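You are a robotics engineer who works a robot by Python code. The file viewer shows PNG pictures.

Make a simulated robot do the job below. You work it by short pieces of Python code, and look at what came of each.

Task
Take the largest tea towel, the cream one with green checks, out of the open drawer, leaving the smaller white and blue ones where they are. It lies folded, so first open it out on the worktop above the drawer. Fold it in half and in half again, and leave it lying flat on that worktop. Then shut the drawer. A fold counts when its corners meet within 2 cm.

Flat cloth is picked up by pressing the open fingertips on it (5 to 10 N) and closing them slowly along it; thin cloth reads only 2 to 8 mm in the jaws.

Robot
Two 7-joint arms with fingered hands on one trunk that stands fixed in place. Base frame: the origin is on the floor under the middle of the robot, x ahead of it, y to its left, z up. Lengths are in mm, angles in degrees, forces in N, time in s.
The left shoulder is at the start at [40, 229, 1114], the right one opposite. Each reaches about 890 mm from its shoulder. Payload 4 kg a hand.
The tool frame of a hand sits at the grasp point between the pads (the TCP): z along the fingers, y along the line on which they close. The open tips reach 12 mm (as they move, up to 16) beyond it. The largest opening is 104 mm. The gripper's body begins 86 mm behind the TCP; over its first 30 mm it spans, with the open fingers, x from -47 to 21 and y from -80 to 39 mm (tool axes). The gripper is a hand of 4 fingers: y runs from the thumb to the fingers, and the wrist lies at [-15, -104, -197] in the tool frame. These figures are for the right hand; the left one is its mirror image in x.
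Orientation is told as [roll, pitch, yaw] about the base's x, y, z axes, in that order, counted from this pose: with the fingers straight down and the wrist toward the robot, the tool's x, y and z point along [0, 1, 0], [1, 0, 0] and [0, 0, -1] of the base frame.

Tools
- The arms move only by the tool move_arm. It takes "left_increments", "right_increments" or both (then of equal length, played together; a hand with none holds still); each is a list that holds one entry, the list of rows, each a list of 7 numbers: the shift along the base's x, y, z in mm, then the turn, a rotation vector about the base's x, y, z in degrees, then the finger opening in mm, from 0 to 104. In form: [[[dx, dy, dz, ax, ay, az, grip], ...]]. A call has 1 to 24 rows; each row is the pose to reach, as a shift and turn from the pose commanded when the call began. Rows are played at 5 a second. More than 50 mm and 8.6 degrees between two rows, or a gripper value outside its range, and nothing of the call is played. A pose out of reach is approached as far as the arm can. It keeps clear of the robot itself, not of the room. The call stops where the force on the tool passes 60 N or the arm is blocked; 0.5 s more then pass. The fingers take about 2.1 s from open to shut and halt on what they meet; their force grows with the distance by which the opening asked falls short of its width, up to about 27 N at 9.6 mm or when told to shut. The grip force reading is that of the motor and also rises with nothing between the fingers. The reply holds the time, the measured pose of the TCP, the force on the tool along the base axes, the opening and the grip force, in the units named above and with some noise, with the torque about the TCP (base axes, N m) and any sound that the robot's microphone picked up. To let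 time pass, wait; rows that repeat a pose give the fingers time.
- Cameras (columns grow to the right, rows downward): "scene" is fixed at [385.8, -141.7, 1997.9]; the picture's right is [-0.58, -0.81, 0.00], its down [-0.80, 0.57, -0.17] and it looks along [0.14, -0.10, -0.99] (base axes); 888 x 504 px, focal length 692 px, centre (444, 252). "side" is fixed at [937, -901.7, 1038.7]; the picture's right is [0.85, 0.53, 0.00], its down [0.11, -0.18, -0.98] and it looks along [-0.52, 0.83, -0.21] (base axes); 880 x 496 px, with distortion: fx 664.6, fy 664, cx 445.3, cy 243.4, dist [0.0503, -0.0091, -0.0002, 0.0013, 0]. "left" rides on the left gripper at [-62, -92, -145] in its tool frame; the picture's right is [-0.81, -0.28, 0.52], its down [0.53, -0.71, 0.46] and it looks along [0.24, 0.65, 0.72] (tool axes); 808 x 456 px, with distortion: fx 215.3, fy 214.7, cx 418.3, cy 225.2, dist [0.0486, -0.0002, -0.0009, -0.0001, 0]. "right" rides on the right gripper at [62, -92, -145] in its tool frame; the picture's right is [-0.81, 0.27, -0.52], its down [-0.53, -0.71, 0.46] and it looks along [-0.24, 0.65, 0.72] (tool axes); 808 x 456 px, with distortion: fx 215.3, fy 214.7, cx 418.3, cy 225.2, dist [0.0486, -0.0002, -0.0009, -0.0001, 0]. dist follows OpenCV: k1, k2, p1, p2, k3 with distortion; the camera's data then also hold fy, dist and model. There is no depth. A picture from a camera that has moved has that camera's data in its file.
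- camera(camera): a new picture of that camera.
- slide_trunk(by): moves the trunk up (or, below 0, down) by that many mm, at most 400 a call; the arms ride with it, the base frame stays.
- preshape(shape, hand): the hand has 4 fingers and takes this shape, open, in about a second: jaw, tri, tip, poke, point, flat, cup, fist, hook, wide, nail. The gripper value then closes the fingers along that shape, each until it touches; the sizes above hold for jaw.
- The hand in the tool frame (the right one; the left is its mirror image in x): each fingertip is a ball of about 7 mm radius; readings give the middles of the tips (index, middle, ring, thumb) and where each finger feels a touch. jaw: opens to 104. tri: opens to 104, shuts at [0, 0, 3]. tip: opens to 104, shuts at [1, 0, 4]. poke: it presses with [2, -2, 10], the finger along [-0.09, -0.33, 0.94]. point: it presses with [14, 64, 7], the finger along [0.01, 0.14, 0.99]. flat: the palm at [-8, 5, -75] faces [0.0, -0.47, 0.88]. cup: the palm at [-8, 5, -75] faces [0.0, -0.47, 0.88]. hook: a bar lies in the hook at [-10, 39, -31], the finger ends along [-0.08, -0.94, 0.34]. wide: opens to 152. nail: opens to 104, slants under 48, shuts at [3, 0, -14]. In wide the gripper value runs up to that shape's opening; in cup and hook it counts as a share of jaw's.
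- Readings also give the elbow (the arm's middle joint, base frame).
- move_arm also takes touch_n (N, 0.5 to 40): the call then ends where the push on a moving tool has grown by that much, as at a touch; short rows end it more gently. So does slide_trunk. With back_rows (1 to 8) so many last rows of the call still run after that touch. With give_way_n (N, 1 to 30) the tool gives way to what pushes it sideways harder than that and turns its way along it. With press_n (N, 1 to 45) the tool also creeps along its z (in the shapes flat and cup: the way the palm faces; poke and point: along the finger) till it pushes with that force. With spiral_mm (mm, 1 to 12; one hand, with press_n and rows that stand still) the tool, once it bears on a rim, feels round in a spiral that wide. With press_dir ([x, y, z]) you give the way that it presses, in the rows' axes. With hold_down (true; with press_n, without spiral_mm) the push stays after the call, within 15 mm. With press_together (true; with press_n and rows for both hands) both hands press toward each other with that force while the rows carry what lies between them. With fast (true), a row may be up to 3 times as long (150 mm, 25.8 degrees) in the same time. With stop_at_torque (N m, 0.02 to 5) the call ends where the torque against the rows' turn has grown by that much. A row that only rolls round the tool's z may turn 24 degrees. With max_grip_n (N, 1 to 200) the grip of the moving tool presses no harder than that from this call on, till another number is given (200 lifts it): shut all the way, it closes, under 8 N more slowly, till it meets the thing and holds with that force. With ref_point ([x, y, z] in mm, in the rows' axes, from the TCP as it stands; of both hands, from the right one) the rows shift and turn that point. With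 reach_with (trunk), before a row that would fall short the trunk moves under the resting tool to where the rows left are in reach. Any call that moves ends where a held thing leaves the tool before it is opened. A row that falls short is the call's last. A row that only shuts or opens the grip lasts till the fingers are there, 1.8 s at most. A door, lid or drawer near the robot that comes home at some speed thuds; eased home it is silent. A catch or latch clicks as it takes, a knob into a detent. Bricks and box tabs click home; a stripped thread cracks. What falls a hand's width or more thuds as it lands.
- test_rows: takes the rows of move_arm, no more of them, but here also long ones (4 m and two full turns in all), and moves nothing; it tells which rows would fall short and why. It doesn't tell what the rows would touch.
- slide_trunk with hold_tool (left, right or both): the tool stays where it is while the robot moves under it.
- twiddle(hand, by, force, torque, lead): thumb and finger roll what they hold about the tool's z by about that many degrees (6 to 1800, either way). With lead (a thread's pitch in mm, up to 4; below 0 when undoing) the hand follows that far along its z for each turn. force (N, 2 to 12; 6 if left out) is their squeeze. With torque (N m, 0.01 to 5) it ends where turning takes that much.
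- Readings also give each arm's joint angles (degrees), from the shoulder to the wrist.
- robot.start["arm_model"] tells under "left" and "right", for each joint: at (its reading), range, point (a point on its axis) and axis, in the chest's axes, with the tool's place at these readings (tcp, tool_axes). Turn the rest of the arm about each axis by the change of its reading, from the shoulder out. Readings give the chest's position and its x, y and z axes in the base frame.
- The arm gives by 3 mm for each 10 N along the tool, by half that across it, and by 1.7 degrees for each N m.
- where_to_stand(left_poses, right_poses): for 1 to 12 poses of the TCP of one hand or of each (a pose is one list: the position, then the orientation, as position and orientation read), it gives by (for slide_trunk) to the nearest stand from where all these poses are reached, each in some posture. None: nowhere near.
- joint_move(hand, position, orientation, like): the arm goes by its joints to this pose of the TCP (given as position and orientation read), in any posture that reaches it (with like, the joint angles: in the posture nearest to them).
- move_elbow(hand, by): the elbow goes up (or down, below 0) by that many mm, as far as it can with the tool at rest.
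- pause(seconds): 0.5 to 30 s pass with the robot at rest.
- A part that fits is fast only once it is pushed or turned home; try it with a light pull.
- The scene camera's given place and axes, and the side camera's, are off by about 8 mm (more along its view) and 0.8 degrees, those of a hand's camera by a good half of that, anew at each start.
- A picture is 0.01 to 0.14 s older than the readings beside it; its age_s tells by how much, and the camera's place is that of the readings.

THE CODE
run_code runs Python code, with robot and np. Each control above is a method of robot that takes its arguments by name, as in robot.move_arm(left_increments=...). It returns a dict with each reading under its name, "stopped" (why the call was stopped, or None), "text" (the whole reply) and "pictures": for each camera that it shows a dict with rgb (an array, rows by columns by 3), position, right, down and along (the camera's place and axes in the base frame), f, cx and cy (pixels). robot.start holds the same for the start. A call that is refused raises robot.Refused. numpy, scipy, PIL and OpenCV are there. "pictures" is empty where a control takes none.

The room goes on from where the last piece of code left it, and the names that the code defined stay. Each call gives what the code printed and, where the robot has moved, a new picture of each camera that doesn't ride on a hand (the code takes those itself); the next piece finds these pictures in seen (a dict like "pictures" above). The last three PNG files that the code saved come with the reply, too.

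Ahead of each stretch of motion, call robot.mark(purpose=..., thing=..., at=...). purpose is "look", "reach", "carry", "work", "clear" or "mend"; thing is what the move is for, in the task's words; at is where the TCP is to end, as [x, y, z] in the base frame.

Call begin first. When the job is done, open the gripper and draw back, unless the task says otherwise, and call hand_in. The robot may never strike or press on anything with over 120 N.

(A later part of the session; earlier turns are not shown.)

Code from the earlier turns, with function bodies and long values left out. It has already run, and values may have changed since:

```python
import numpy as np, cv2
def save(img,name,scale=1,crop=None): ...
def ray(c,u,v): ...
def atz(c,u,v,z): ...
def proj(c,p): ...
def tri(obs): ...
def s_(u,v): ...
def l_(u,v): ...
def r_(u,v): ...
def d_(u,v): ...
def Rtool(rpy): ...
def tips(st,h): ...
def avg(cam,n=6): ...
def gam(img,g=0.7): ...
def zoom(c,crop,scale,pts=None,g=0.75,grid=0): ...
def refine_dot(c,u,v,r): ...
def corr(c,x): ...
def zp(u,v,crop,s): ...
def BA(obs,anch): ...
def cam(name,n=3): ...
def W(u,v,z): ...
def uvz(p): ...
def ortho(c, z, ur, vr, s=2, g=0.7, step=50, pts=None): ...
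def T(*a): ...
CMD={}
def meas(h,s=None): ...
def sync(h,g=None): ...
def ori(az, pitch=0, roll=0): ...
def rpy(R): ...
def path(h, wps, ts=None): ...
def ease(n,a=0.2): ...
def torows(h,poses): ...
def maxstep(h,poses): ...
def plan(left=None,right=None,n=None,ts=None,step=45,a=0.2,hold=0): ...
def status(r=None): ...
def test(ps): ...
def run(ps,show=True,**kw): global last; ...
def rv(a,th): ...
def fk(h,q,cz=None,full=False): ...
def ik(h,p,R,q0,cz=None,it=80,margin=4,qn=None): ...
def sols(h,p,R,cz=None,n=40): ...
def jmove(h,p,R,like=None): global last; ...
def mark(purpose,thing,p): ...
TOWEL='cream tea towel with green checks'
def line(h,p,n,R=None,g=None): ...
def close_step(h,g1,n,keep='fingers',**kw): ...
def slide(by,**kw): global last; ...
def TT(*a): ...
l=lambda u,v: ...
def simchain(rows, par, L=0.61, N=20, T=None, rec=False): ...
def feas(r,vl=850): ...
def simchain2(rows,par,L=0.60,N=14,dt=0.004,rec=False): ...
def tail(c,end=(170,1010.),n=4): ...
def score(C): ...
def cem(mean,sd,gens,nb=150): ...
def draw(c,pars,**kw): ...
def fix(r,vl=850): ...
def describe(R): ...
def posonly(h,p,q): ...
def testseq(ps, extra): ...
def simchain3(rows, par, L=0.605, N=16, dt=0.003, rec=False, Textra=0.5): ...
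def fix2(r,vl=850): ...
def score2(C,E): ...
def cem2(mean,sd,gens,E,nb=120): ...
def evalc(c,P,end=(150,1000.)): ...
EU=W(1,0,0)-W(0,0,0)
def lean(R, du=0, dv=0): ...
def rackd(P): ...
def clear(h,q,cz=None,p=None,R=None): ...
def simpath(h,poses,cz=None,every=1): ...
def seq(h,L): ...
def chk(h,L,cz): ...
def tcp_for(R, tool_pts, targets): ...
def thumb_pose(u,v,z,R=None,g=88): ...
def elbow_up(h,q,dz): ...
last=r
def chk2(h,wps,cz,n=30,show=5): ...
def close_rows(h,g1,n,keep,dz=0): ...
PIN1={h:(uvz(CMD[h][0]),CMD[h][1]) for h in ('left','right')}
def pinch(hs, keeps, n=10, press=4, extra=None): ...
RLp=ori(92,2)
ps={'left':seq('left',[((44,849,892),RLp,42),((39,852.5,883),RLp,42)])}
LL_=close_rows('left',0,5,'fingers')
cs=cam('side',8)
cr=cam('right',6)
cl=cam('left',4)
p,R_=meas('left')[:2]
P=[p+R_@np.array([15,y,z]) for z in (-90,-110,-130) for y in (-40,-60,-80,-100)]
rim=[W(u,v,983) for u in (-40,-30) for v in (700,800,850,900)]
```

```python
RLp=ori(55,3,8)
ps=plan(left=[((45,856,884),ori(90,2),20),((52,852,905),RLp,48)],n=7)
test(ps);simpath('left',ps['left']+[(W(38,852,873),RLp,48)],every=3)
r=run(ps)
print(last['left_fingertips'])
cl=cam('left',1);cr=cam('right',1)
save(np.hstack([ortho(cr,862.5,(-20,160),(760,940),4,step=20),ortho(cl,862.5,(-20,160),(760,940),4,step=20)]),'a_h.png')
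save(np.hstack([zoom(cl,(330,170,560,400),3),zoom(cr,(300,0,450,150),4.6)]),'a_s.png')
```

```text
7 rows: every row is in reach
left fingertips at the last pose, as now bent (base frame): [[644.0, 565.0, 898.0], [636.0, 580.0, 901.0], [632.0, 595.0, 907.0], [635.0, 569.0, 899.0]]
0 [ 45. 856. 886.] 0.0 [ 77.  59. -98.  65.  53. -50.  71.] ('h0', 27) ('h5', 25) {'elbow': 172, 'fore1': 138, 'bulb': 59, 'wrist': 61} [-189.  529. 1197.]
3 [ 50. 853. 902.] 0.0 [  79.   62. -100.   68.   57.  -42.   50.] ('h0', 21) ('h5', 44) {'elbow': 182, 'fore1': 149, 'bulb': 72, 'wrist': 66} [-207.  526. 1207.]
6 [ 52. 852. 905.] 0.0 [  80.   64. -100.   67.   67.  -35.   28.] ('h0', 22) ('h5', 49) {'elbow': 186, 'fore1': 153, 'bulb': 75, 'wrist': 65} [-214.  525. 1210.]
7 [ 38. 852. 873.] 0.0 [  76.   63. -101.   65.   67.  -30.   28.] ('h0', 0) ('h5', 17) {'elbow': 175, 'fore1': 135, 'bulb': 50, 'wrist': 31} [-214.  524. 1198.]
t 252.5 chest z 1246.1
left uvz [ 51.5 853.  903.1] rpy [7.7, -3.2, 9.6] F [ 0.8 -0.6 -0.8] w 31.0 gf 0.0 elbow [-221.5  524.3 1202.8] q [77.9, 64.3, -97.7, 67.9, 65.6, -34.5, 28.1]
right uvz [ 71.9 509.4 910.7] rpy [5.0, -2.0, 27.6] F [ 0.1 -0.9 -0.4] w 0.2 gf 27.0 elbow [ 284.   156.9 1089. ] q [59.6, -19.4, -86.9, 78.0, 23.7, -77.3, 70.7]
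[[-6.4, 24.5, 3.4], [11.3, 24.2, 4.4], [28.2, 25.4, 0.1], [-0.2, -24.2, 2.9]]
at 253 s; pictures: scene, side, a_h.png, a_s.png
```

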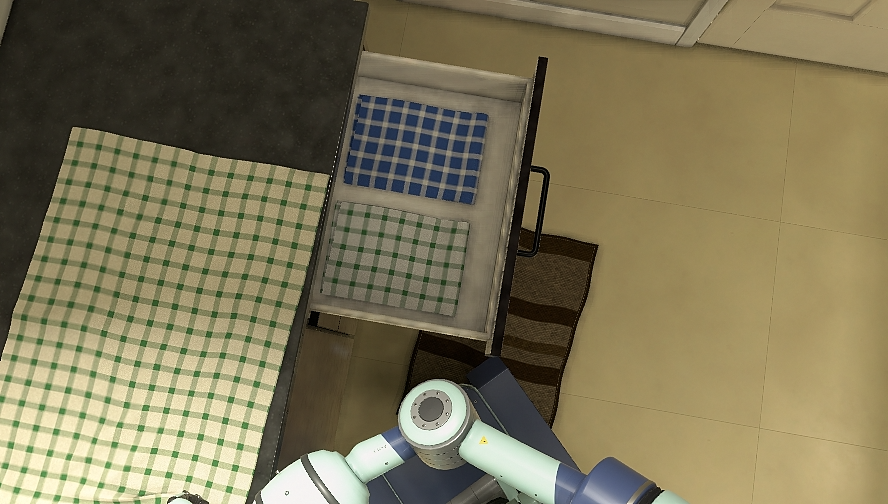

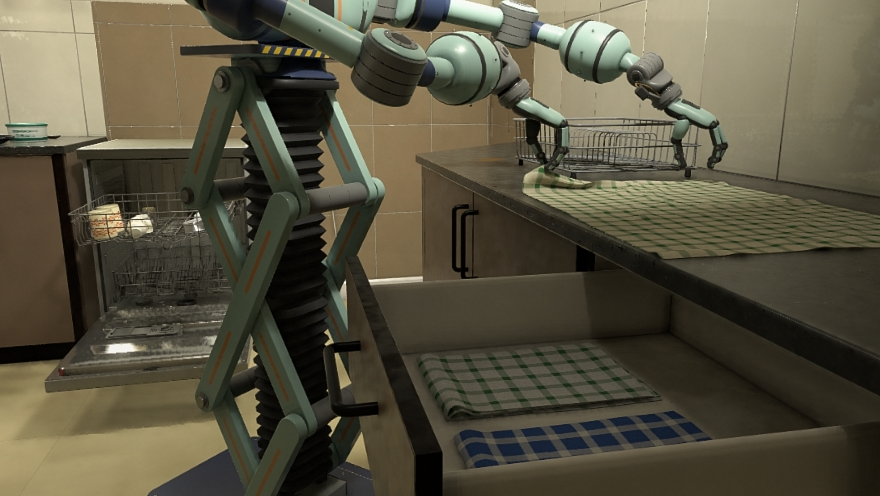

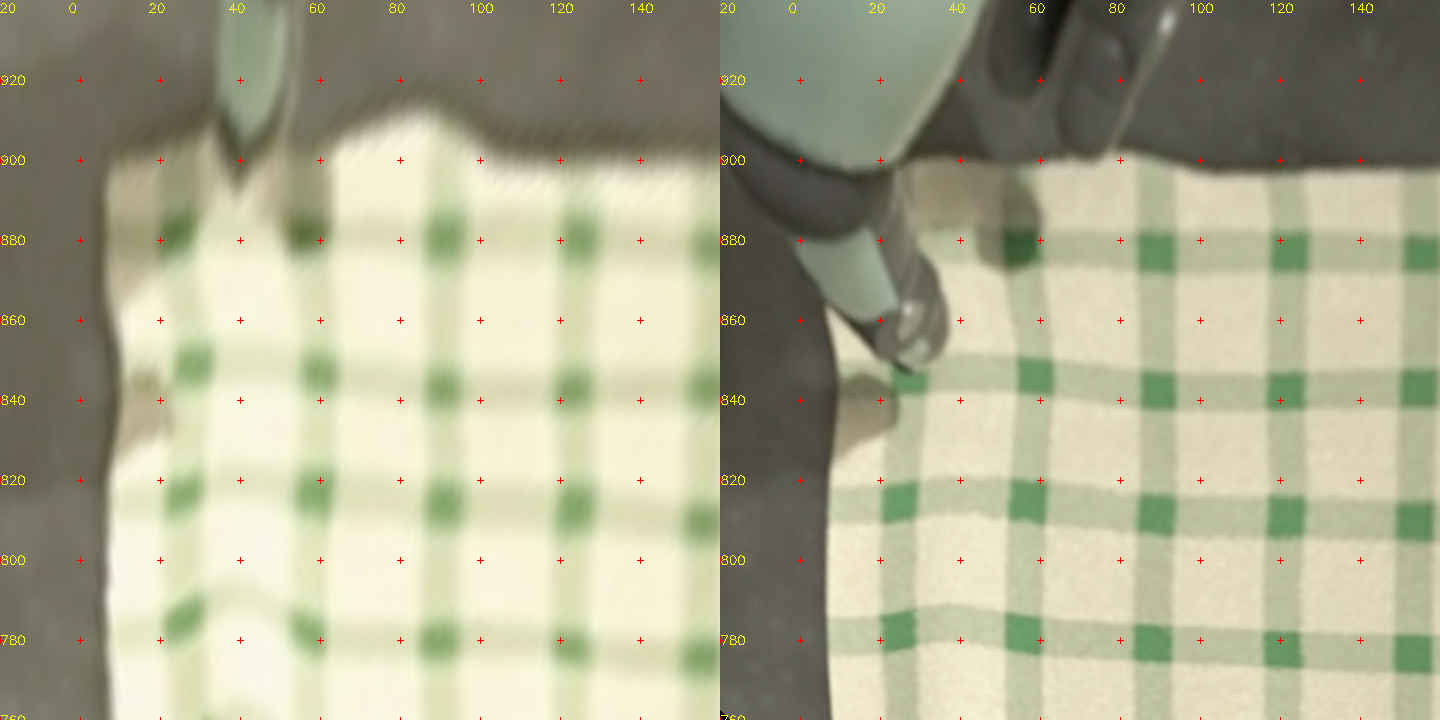

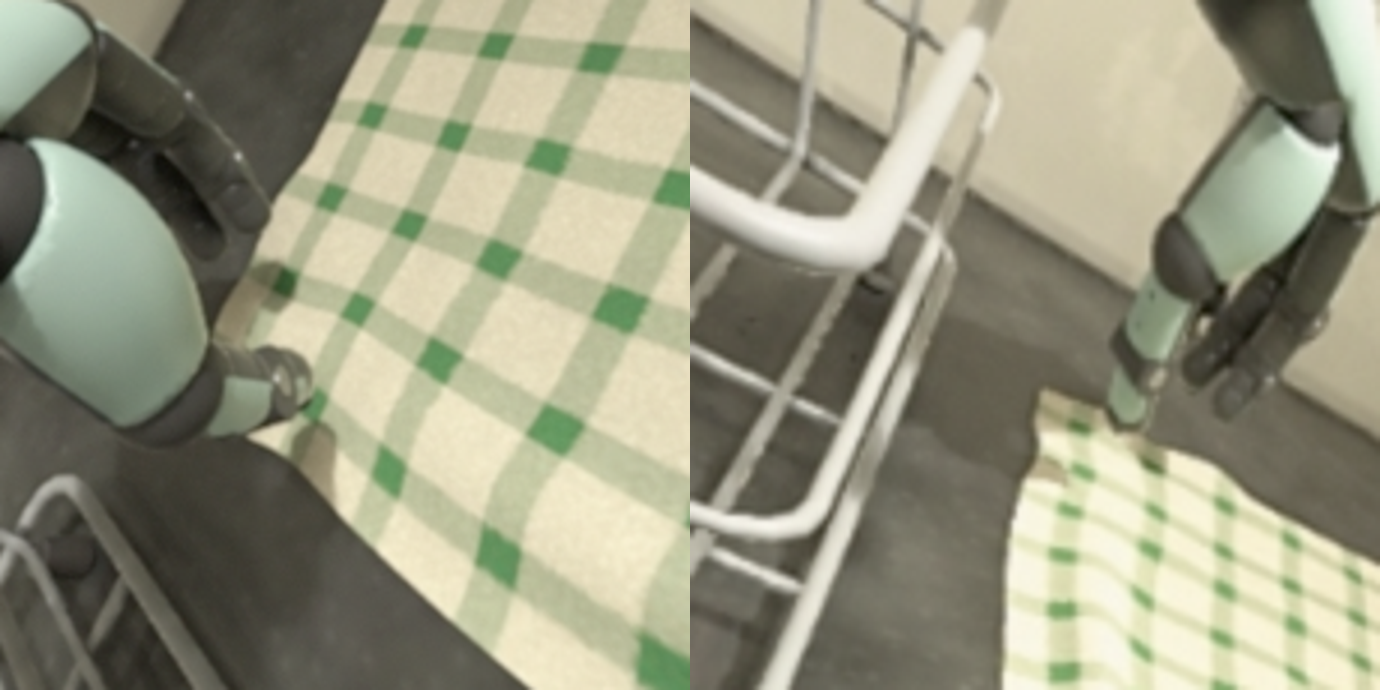

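```python
def flange_gap(p,R_):
    ax=np.array([0,-.57,-.82]);e1=np.array([1,0,0.]);e2=np.cross(ax,e1);P=[]
    for s,rad,c in [(-12,32,[15,-58,-130]),(0,39,[15,-62,-137]),(20,41,[15,-62,-137]),(40,44,[15,-62,-137])]:
        for a in np.linspace(0,2*np.pi,48): P.append(np.array(c)+s*ax+rad*(np.cos(a)*e1+np.sin(a)*e2))
    Q=np.array([uvz(p+R_@x) for x in P]);return rackd(Q).min().round(1)
for az,ro in [(55,8),(55,12),(60,8),(60,12),(65,10)]:
    pp=np.array([18,832])+31*np.array([np.cos(np.radians(az)),np.sin(np.radians(az))])
    print(az,ro,pp.round(1),flange_gap(W(*pp,871),ori(az,3,ro)))
print(flange_gap(W(38,852,872),ori(92,2)))
```

```text
55 8 [ 35.8 857.4] 0.2
55 12 [ 35.8 857.4] 4.3
60 8 [ 33.5 858.8] 2.2
60 12 [ 33.5 858.8] 7.6
65 10 [ 31.1 860.1] 7.5
23.6
at 253 s; pictures: none, as the robot has not moved
```

```python
RLa=ori(57,3.3,21);RLp=ori(55,2.5,3)
pa=np.array([18.5,832])+31*np.array([np.cos(np.radians(57)),np.sin(np.radians(57))])
print(pa,flange_gap(W(*pa,871),RLa),flange_gap(W(pa[0]+16,pa[1],871),ori(56,3,12)),flange_gap(W(pa[0]+32,pa[1],871),RLp))
ps={'left':seq('left',[((47,855,897),ori(56,3,14.5),48),((40,857,889),RLa,48),((*pa,882),RLa,48)])}
test(ps);simpath('left',ps['left'][-1:]+[(W(*pa,871),RLa,48)])
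r=run(ps)
r=run(plan(left=[((*pa,868),None,48)],n=3,a=0.01),touch_n=3)
CMD['left'][2]=48
print([uvz(t).round(1) for t in tips(last,'left')])
cl=cam('left',1);cr=cam('right',1)
save(np.hstack([zoom(cl,(330,170,560,400),3),zoom(cr,(300,0,450,150),4.6)]),'a_s.png')
```

```text
[ 35.38381009 857.99878761] 19.3 18.4 17.0
3 rows: every row is in reach
left fingertips at the last pose, as now bent (base frame): [[660.0, 587.0, 876.0], [656.0, 602.0, 882.0], [654.0, 616.0, 892.0], [601.0, 580.0, 876.0]]
0 [ 35. 858. 882.] 0.0 [  77.   62. -101.   70.   45.  -41.   42.] ('h0', 11) ('h5', 34) {'elbow': 174, 'fore1': 135, 'bulb': 50, 'wrist': 44} [-204.  527. 1198.]
1 [ 35. 858. 871.] 0.2 [  76.   61. -101.   69.   45.  -40.   43.] ('h0', 11) ('h5', 23) {'elbow': 169, 'fore1': 128, 'bulb': 42, 'wrist': 35} [-200.  527. 1194.]
t 253.8 chest z 1244.9
left uvz [ 35.3 858.8 880.3] rpy [20.9, -3.2, 11.1] F [-0.1 -0.3  1.2] w 47.4 gf 0.0 elbow [-204.6  526.9 1196.7] q [77.6, 61.7, -102.6, 69.8, 44.4, -40.2, 43.8]
right uvz [ 71.6 509.4 910.8] rpy [5.0, -2.0, 27.6] F [-0.1  0.2 -0.8] w 0.2 gf 27.0 elbow [ 284.   156.9 1089. ] q [59.6, -19.4, -86.9, 78.0, 23.7, -77.3, 70.7]

STOPPED stopped in row 3 (left hand): the force on the tool changed by as much as was asked; the commanded pose now lies on the row's line, as far along as the tool got
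t 255.0 chest z 1244.9
left uvz [ 34.7 858.4 874.2] rpy [20.9, -3.1, 11.1] F [ 0.4 -0.1 -0.4] w 47.7 gf 0.0 elbow [-202.4  526.1 1191.5] q [76.8, 61.3, -102.3, 69.1, 44.1, -39.8, 44.0]
right uvz [ 71.9 509.4 910.6] rpy [5.0, -2.0, 27.6] F [-0.2  0.1  0.7] w 0.2 gf 26.9 elbow [ 284.   156.9 1089. ] q [59.6, -19.4, -86.9, 78.0, 23.7, -77.3, 70.7]
[array([ 55.3, 881.7, 870.6]), array([ 42.4, 891. , 876. ]), array([ 30.2, 898.2, 886.1]), array([ 16.5, 832.7, 869.4])]
at 255 s; pictures: scene, side, a_s.png
```

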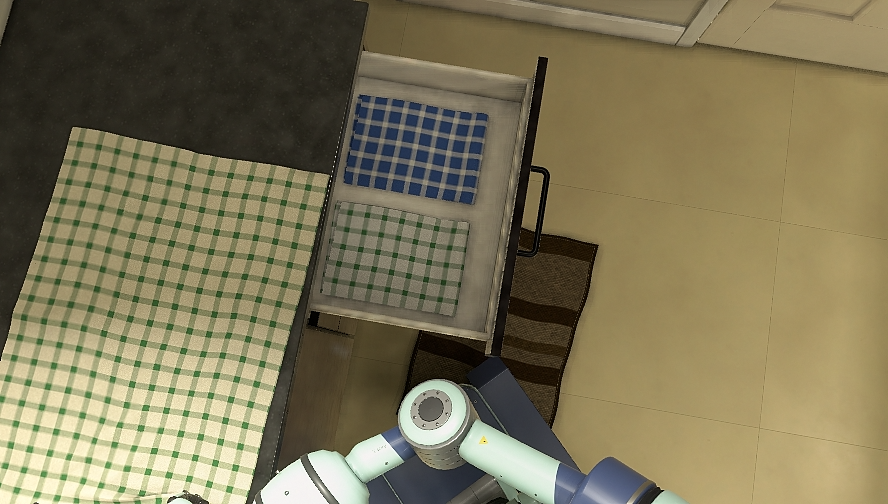

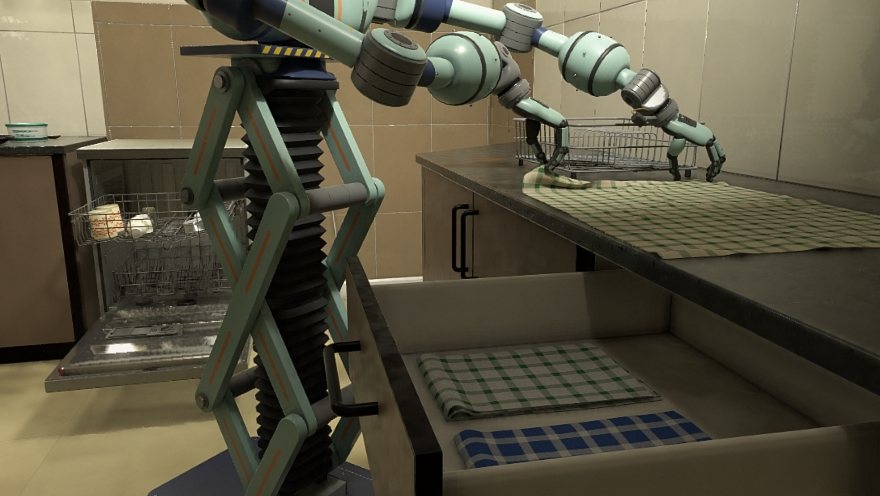

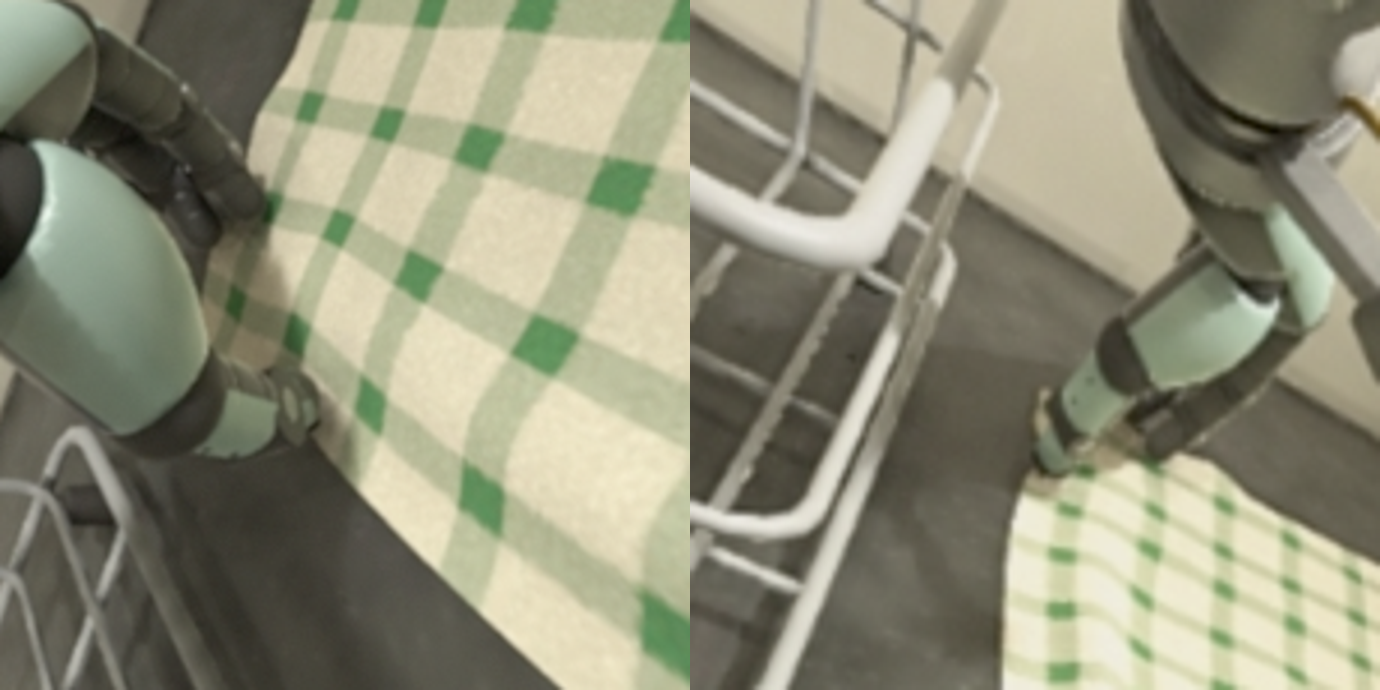

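```python
pl=uvz(CMD['left'][0])
PIN1['left']=(pl.copy(),CMD['left'][1])
L=[tuple(CMD['left'])]*2+[(W(pl[0]+30*f,pl[1],pl[2]),ori(57-2*f,3.3-.8*f,21-18*f),48) for f in (.25,.5,.75,1)]
p,R_,_=L[-1];yh=R_[:,1].copy();yh[2]=0;yh/=np.linalg.norm(yh)
L+=[(p+yh*.5*(48-g),R_,g) for g in np.linspace(48,10,9)[1:]]
r=run({'left':L},press_n=4.5,press_dir=[0,0,-1])
print(last['left_fingertips'])
cl=cam('left',1);cr=cam('right',1)
save(np.hstack([zoom(cl,(330,170,560,400),3),zoom(cr,(380,50,495,165),6)]),'a_h.png')
```

```text
t 258.4 chest z 1246.7
left uvz [ 75.9 873.9 869.5] rpy [2.8, -2.4, 9.9] F [-0.2 -2.7  5. ] w 12.2 gf 12.4 elbow [-169.5  528.5 1180.4] q [73.0, 55.2, -94.5, 50.3, 84.2, -30.1, 10.8]
right uvz [ 71.8 509.2 911.1] rpy [5.0, -2.1, 27.6] F [-0.1  2.3 -0.9] w 0.2 gf 26.9 elbow [ 284.   156.9 1089. ] q [59.6, -19.4, -86.9, 77.9, 23.7, -77.2, 70.7]
[[-4.6, 8.3, 1.9], [10.9, 10.1, 1.8], [27.6, 8.9, -0.5], [-1.2, -4.5, 0.2]]
at 259 s; pictures: scene, side, a_h.png
```

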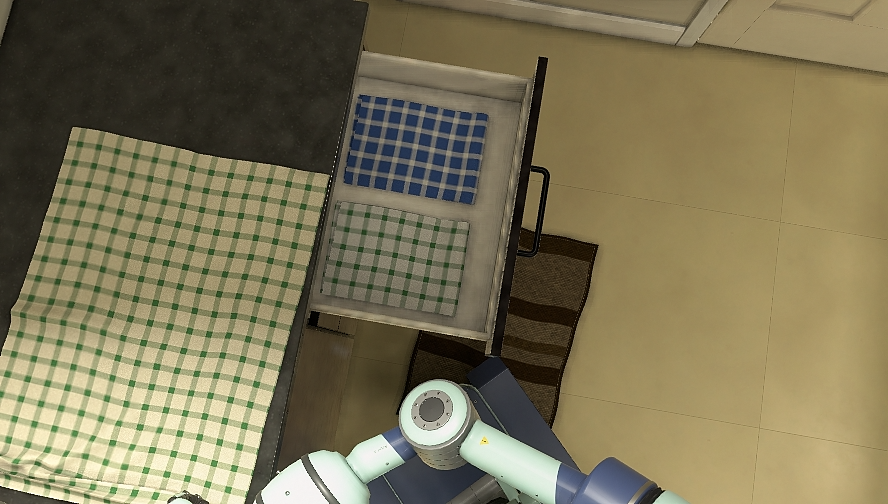

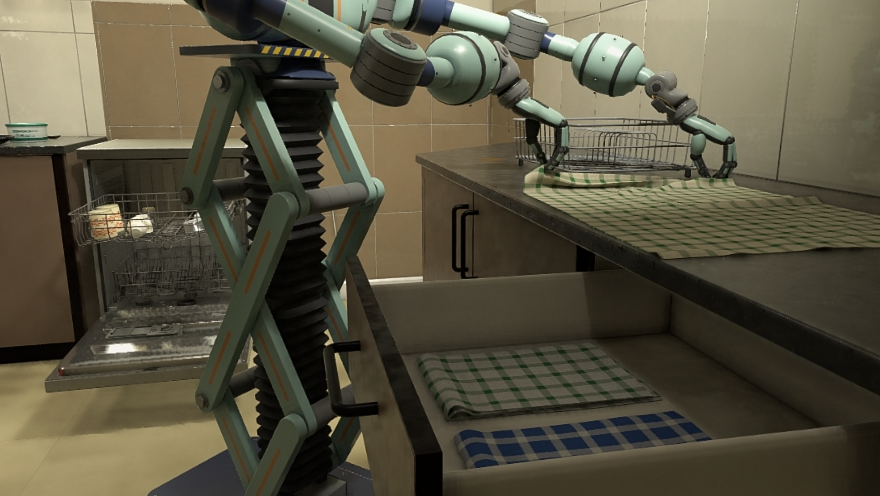

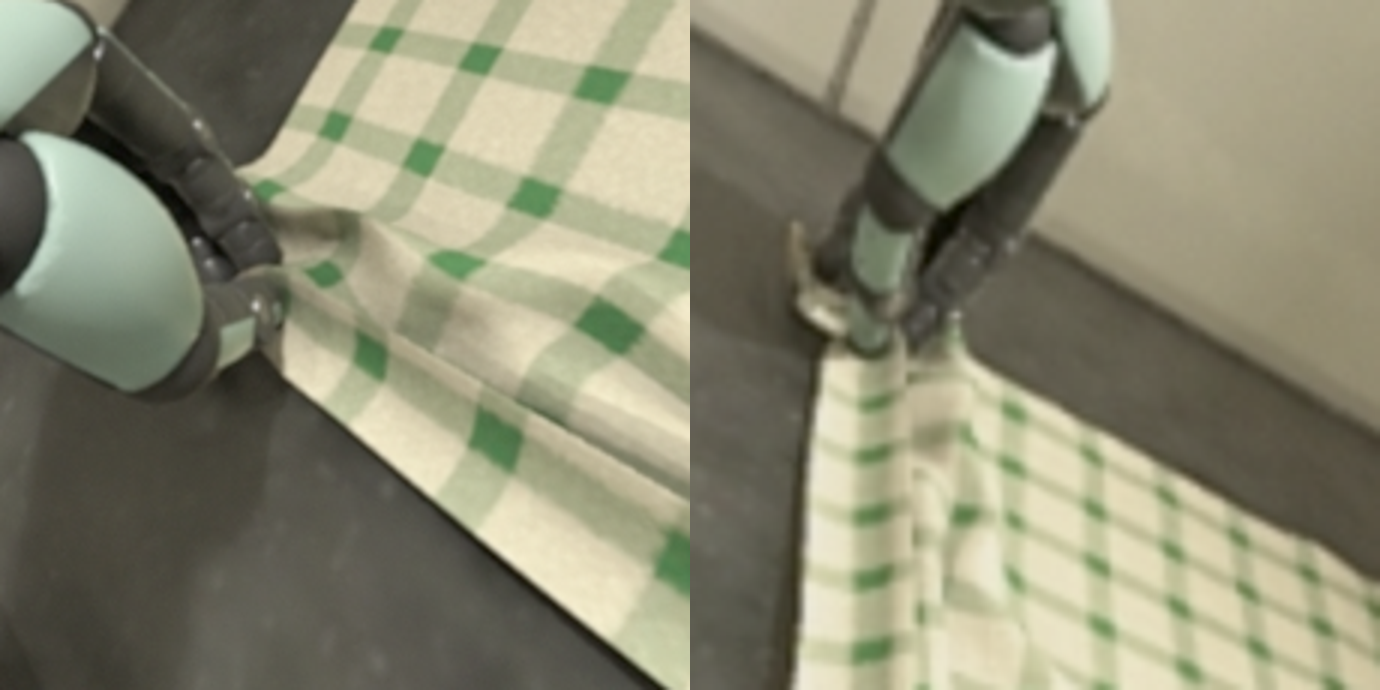

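```python
CMD['left'][2]=10
LL_=close_rows('left',0,3,'thumb')
r=run({'left':LL_+LL_[-1:]},press_n=4,press_dir=[0,0,-1]);CMD['left'][2]=0
print(last['left_fingertips'])
if not r['stopped']:
    pl=uvz(CMD['left'][0])
    r=run(plan(left=[((pl[0]+3,pl[1]-5,912),None,0)],n=4))
    print(last['left_fingertips'])
cl=cam('left',1);cr=cam('right',1);cs=cam('side',1)
save(np.hstack([zoom(cl,(330,170,560,400),3),zoom(cr,(380,40,495,155),6)]),'a_h.png');save(zoom(cs,(490,120,760,220),5),'a_s.png')
```

```text
t 260.2 chest z 1246.7
left uvz [ 73.  871.3 872.7] rpy [2.9, -2.6, 10.0] F [-0.4  0.3  5.3] w 2.5 gf 27.3 elbow [-176.1  526.1 1182.1] q [73.3, 56.4, -94.9, 52.5, 82.4, -30.1, 13.0]
right uvz [ 71.9 509.1 911. ] rpy [5.0, -1.9, 27.5] F [ 0.4  0.4 -0.6] w 0.2 gf 26.6 elbow [ 284.   156.9 1089. ] q [59.6, -19.4, -86.9, 78.0, 23.7, -77.2, 70.7]
[[-10.6, 7.6, 3.9], [11.5, 9.0, 4.9], [28.0, 4.2, 0.1], [-3.0, -4.7, 2.0]]
t 262.1 chest z 1244.9
left uvz [ 75.2 864.  907.4] rpy [2.9, -2.4, 10.0] F [-0.3  0.1  0.1] w 1.6 gf 27.4 elbow [-193.4  525.6 1199.5] q [77.2, 59.5, -94.5, 58.7, 78.3, -34.7, 17.1]
right uvz [ 71.9 509.4 910.7] rpy [5.0, -1.9, 27.5] F [-0.1 -0.6  0.4] w 0.2 gf 27.5 elbow [ 284.   156.9 1089. ] q [59.6, -19.4, -86.9, 78.0, 23.7, -77.3, 70.7]
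[[-8.0, 9.3, 4.2], [11.5, 8.3, 4.3], [27.8, 2.3, 0.1], [-3.0, -4.7, 2.0]]
at 263 s; pictures: scene, side, a_h.png, a_s.png
```

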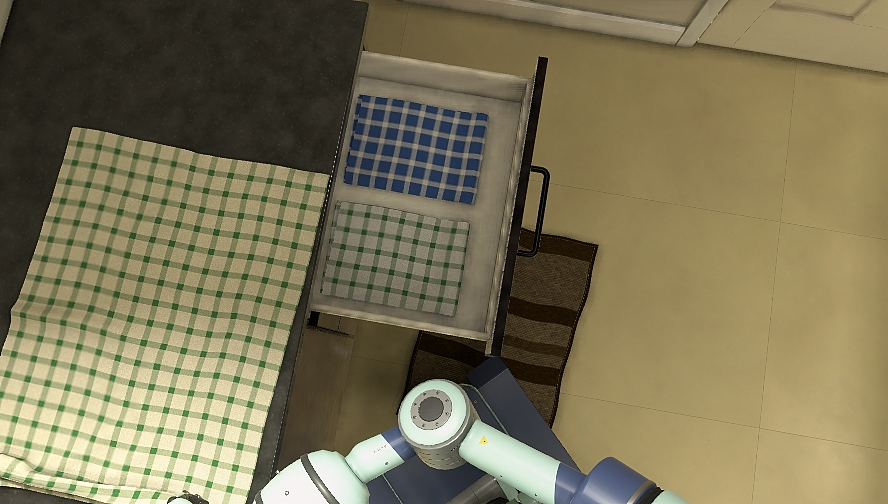

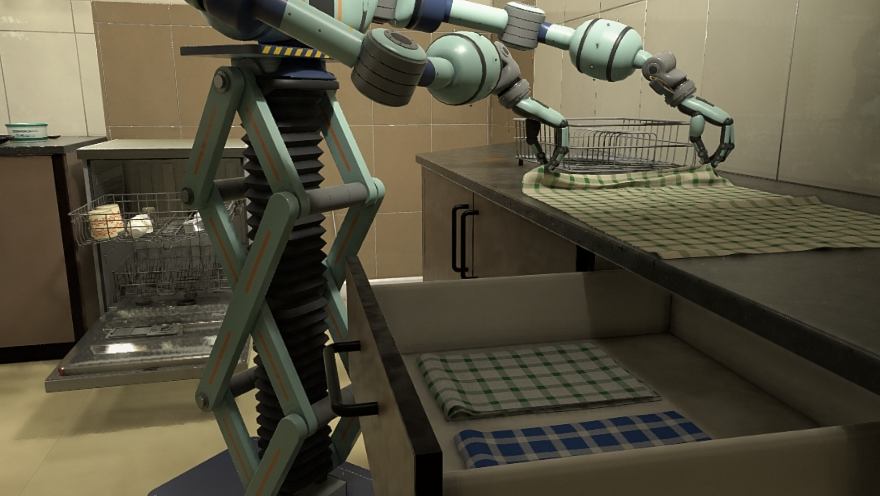

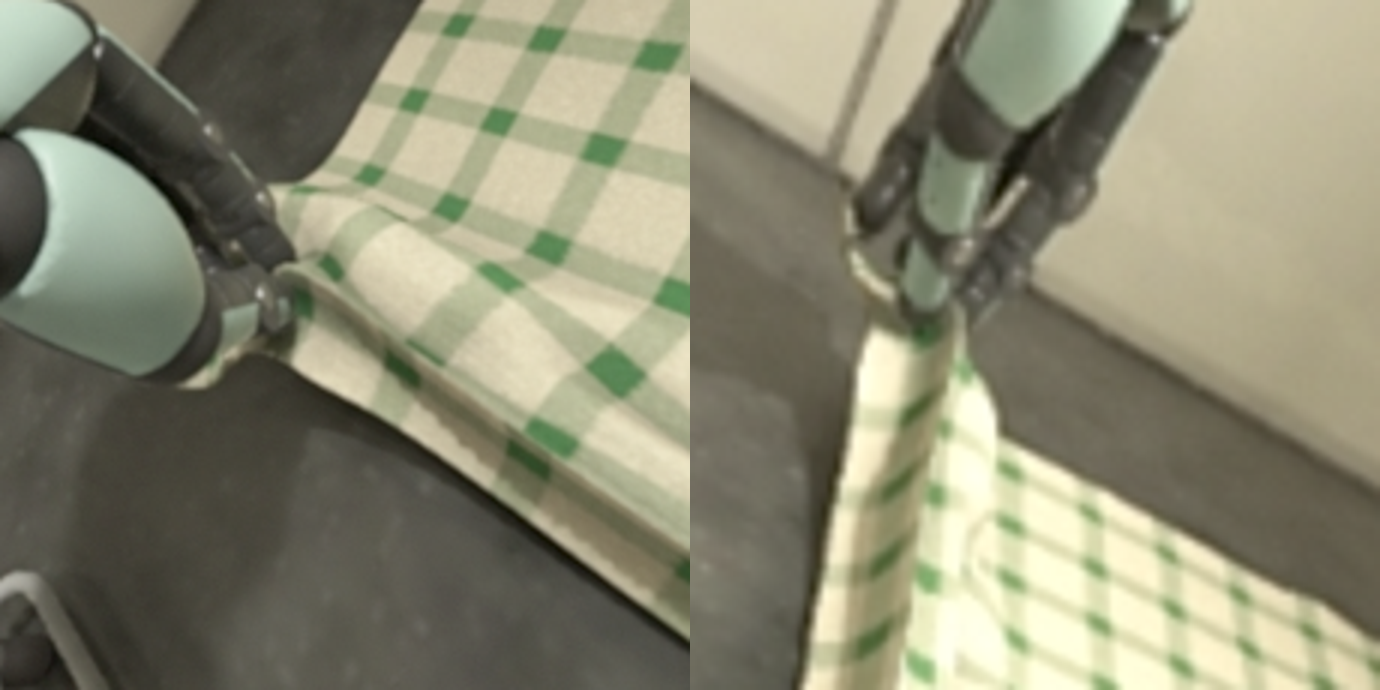

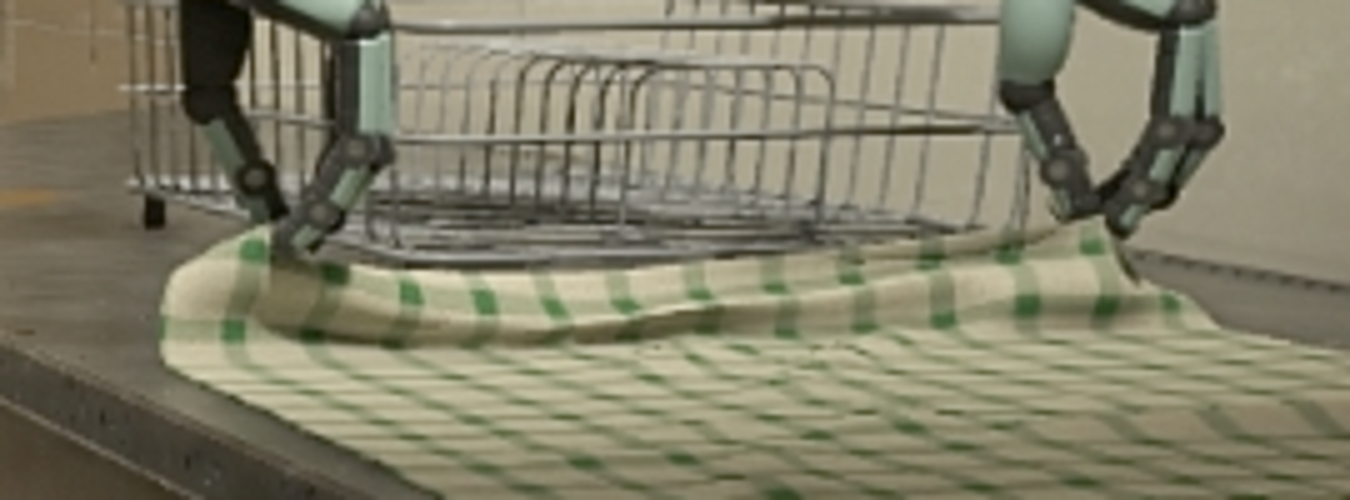

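```python
RLt=ori(58,58,0)
for RRt in (ori(68,25,40),ori(70,35,30)):
    chk2('right',[((78,490,1100),ori(72,10,18),0),((75,476,1510),RRt,0),((420,476,1165),ori(68,18,12),0),((105,476,874),ori(72,2,5),0)],None,n=45,show=5)
chk2('left',[((78,842,1100),ori(56,22,2),0),((75,827,1510),RLt,0),((420,827,1165),ori(52,62),0),((250,827,1020),ori(54,30,2),0),((105,827,874),ori(55,2.5,3),0)],None,n=45,show=5)
```

```text
0 [ 72. 508. 922.] 0.2 [ 60. -19. -86.  80.  25. -78.  71.] lim 4 ('h3', 123) [ 288.  161. 1090.]
5 [  77.  496. 1028.] 0.0 [ 65. -15. -77.  94.  27. -85.  74.] lim 8 ('h5', 186) [ 319.  161. 1114.]
10 [  78.  484. 1233.] 0.0 [ 78. -19. -57. 100.  33. -97.  78.] lim 4 ('h5', 304) [ 318.  186. 1196.]
15 [  76.  477. 1467.] 0.0 [110. -19. -44.  81.  48. -93.  86.] lim 4 ('h5', 504) [ 305.  168. 1375.]
20 [ 111.  476. 1485.] 0.0 [111. -15. -44.  81.  49. -93.  84.] lim 8 ('h5', 532) [ 324.  156. 1383.]
25 [ 302.  476. 1332.] 0.0 [ 90.   7. -50.  96.  50. -86.  65.] lim 29 ('h5', 517) [ 448.   98. 1264.]
30 [ 420.  476. 1160.] 0.0 [ 75.  19. -57.  96.  45. -72.  49.] lim 42 ('cam', 507) [ 485.   35. 1173.]
35 [ 344.  476. 1024.] 0.0 [ 65.  14. -67.  98.  35. -72.  54.] lim 37 ('cam', 389) [ 454.   49. 1113.]
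40 [192. 476. 918.] 0.0 [ 57.  -1. -79.  94.  23. -77.  64.] lim 22 ('h3', 244) [ 372.   98. 1062.]
44 [105. 476. 874.] 0.0 [ 52. -11. -85.  86.  18. -78.  68.] lim 12 ('h3', 164) [ 309.  123. 1044.]
0 [ 72. 508. 922.] 0.2 [ 60. -19. -86.  80.  25. -78.  71.] lim 4 ('h3', 123) [ 288.  161. 1090.]
5 [  77.  496. 1028.] 0.0 [ 65. -15. -77.  94.  27. -85.  74.] lim 8 ('h5', 186) [ 319.  161. 1114.]
10 [  78.  484. 1233.] 0.0 [ 79. -19. -59. 100.  31. -97.  78.] lim 4 ('h5', 306) [ 317.  186. 1201.]
15 [  76.  477. 1467.] 0.2 [112. -19. -48.  83.  44. -94.  83.] lim 4 ('h5', 510) [ 300.  164. 1386.]
20 [ 111.  476. 1485.] 0.0 [113. -15. -48.  83.  44. -93.  82.] lim 8 ('h5', 538) [ 320.  153. 1393.]
25 [ 302.  476. 1332.] 0.0 [ 91.   8. -53.  98.  47. -85.  66.] lim 30 ('h5', 520) [ 451.   94. 1270.]
30 [ 420.  476. 1160.] 0.0 [ 76.  20. -59.  96.  46. -71.  50.] lim 43 ('cam', 507) [ 488.   32. 1180.]
35 [ 344.  476. 1024.] 0.0 [ 67.  15. -69.  98.  36. -71.  55.] lim 38 ('cam', 389) [ 458.   48. 1120.]
40 [192. 476. 918.] 0.0 [ 58.  -1. -80.  94.  24. -76.  65.] lim 22 ('h3', 244) [ 375.  100. 1068.]
44 [105. 476. 874.] 0.0 [ 53. -11. -86.  86.  19. -78.  70.] lim 12 ('h3', 164) [ 312.  126. 1049.]
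0 [ 76. 864. 923.] 0.2 [ 79.  61. -94.  61.  77. -36.  18.] lim 53 ('h0', 42) [-198.  530. 1205.]
5 [  78.  849. 1030.] 0.0 [ 86.  72. -92.  80.  62. -38.  34.] lim 55 ('h5', 99) [-258.  515. 1236.]
10 [  77.  836. 1235.] 0.0 [100.  77. -83.  92.  56. -46.  36.] lim 52 ('elbow', 248) [-292.  499. 1267.]
15 [  75.  828. 1468.] 0.0 [115.  68. -74.  82.  56. -52.  27.] lim 55 ('elbow', 294) [-254.  508. 1319.]
20 [ 112.  827. 1484.] 0.0 [112.  67. -73.  84.  45. -43.  38.] lim 58 ('elbow', 287) [-244.  513. 1313.]
25 [ 303.  827. 1329.] 0.0 [ 90.  49. -73.  79.   6. -39.  72.] lim 65 ('elbow', 225) [-128.  538. 1255.]
30 [ 420.  827. 1160.] 0.0 [ 73.  29. -67.  55. -30. -30.  97.] lim 52 ('elbow', 153) [ -18.  510. 1167.]
35 [ 264.  827. 1032.] 0.0 [ 75.  52. -82.  77.  19. -36.  69.] lim 65 ('bulb', 106) [-150.  534. 1189.]
40 [150. 827. 922.] 0.0 [ 76.  59. -93.  72.  51. -34.  46.] lim 54 ('bulb', 68) [-188.  530. 1196.]
44 [105. 827. 874.] 0.3 [ 75.  58. -96.  66.  66. -34.  33.] lim 51 ('bulb', 47) [-188.  529. 1188.]
at 263 s; pictures: none, as the robot has not moved
```

```python
RRt=ori(62,22,52)
ps=plan(left=[((110,843,1100),ori(56,22,2),0),((105,832,1330),ori(57,42,0),0),((78,827,1508),RLt,0)],right=[((110,491,1100),ori(70,10,25),0),((105,480,1330),ori(65,17,42),0),((78,476,1508),RRt,0)],n=18)
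test(ps)
mark('work',TOWEL,(78,827,1508))
r=run(ps)
cl=cam('left',1);cr=cam('right',1)
save(np.vstack([cl['rgb'],cr['rgb']]),'a_h.png')
```

```text
18 rows: every row is in reach
left fingertips at the last pose, as now bent (base frame): [[647.0, 525.0, 1510.0], [643.0, 542.0, 1510.0], [632.0, 558.0, 1507.0], [637.0, 528.0, 1500.0]]
right fingertips at the last pose, as now bent (base frame): [[401.0, 289.0, 1514.0], [396.0, 276.0, 1499.0], [397.0, 266.0, 1487.0], [388.0, 285.0, 1511.0]]

STOPPED stopped in row 11 (left hand): the force on the tool passed its limit at 97 N (the readings are from after the stop); the commanded pose is now the measured one
t 265.2 chest z 1243.8
left uvz [ 108.9  838.5 1190.9] rpy [1.3, -29.9, 11.2] F [-5.   7.6 -5.1] w 0.4 gf 26.8 elbow [-277.9  506.5 1260.7] q [97.0, 75.1, -86.7, 92.3, 50.5, -43.5, 44.0]
right uvz [ 110.3  486.  1193.1] rpy [32.9, -10.9, 15.6] F [-0.4 -0.1 -0.2] w 0.2 gf 27.4 elbow [ 404.7  133.9 1291.9] q [96.9, -1.5, -80.5, 106.2, 47.0, -71.1, 107.2]
at 266 s; hardest force stop 97 N; pictures: scene, side, a_h.png
```

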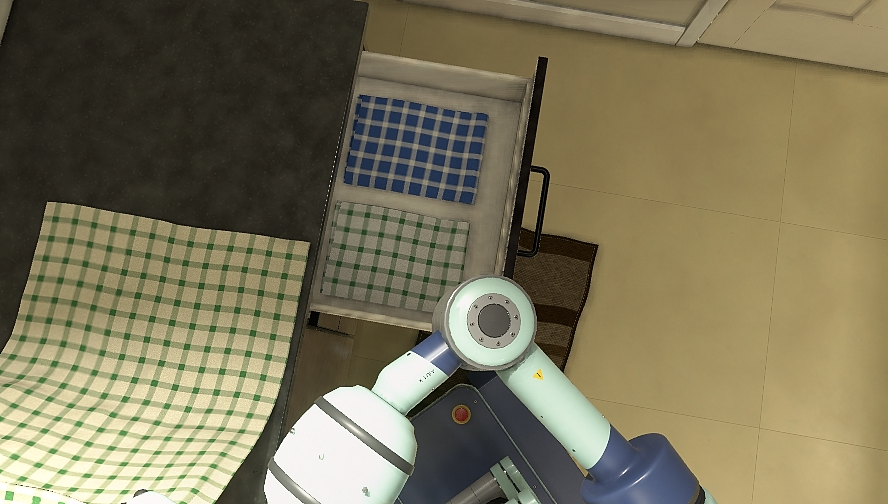

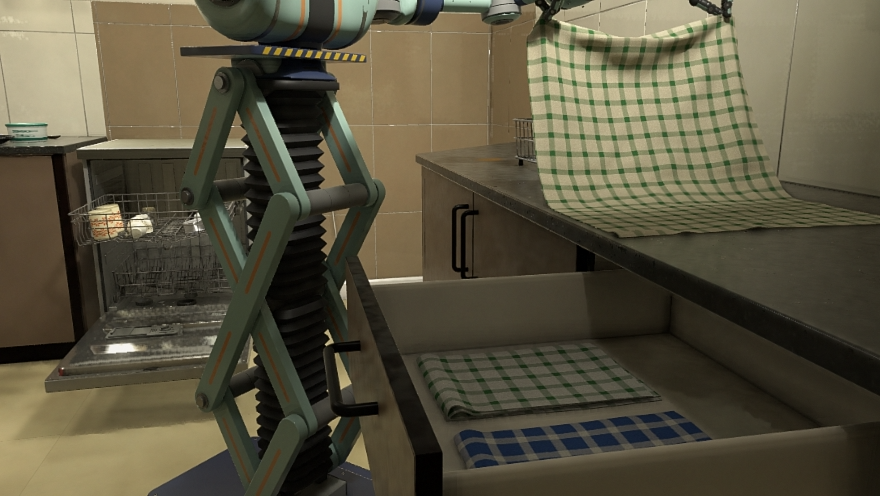

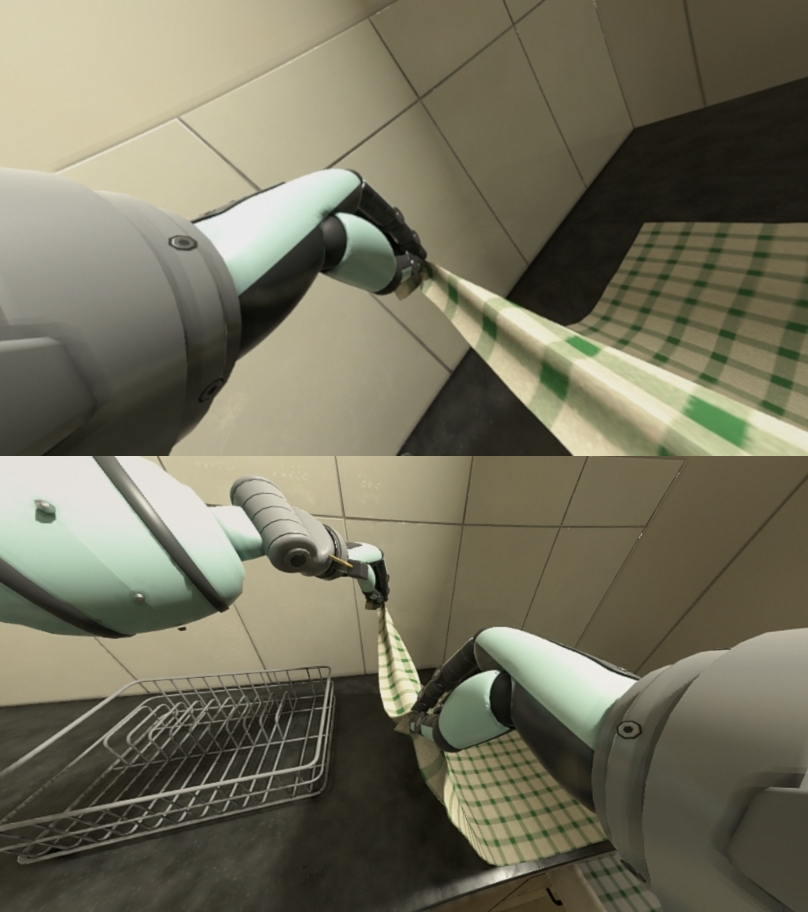

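```python
print(r['text'][:1500])
r=robot.pause(seconds=0.5);last=r;status();print(r['left_wrist_torque'],r['left_fingertips'],r['right_fingertips'])
cl=cam('left',2);cr=cam('right',2)
save(np.hstack([zoom(cl,(340,190,490,340),5),zoom(cr,(310,60,410,160),7.5)]),'a_h.png')
save(zoom(cr,(370,215,470,315),7.5),'a_s.png')
```

```text
time_s: 265.2
left_position: [668.1, 518.3, 1190.9]
left_orientation: [1.3, -29.9, 11.2]
left_wrist_force: [1.8, 8.9, -5.1]
left_wrist_torque: [0.01, 0.1, 0.05]
left_gripper_width: 0.4
left_grasp_force: 26.8
left_shape: jaw
left_fingertips: [[-7.0, 10.0, 4.7], [9.7, 0.4, 0.8], [27.7, 1.2, -0.4], [-0.2, 1.9, -0.2]]
left_joint angles: [97.0, 75.1, -86.7, 92.3, 50.5, -43.5, 44.0]
left_elbow: [159.7, 555.2, 1260.7]
right_position: [420.7, 267.1, 1193.1]
right_orientation: [32.9, -10.9, 15.6]
right_wrist_force: [-0.3, 0.2, -0.2]
right_wrist_torque: [0.01, -0.03, -0.01]
right_gripper_width: 0.2
right_grasp_force: 27.4
right_shape: jaw
right_fingertips: [[6.7, 11.1, 5.0], [-11.6, 3.7, 1.5], [-27.8, 1.0, 1.8], [3.6, -2.0, 1.3]]
right_joint angles: [96.9, -1.5, -80.5, 106.2, 47.0, -71.1, 107.2]
right_elbow: [381.5, -190.1, 1291.9]
left joints allow a turn about the tool's z of: [90.0, -140.0]
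right joints allow a turn about the tool's z of: [100.0, -60.0]
trunk travel left (down, up): [-449.0, 58.0]
chest position: [17.0, 0.5, 1243.8]
chest axes: [[0.9999, 0.0, -0.0136], [0.0, 1.0, -0.0005], [0.0136, 0.0005, 0.9999]]
stops so far: 1, the hardest at 97 N
stopped in row 11 (left hand): the force on the tool passed its limit at 97 N (the readings are from after the stop); the commanded pose is now the measured one
t 267.4 chest z 1243.9
left uvz [ 108.9  835.6 1189.8] rpy [1.3, -29.9, 11.1] F [ 0.4 -0.1 -0.4] w 0.4 gf 26.4 elbow [-279.5  503.2 1258.9] q [96.9, 75.2, -86.7, 92.5, 50.2, -43.5, 44.3]
right uvz [ 110.2  485.8 1193.4] rpy [32.9, -10.9, 15.6] F [-0.7  0.3  0. ] w 0.2 gf 27.2 elbow [ 404.7  133.9 1291.9] q [96.8, -1.4, -80.5, 106.2, 47.1, -71.1, 107.1]
[-0.02, 0.01, -0.01] [[-7.0, 10.0, 4.7], [9.7, 0.4, 0.8], [27.7, 1.2, -0.4], [0.3, 2.7, -1.8]] [[6.7, 11.1, 5.0], [-11.6, 3.7, 1.5], [-27.8, 1.0, 1.8], [3.6, -2.0, 1.3]]
at 267 s; pictures: scene, side, a_h.png, a_s.png
```

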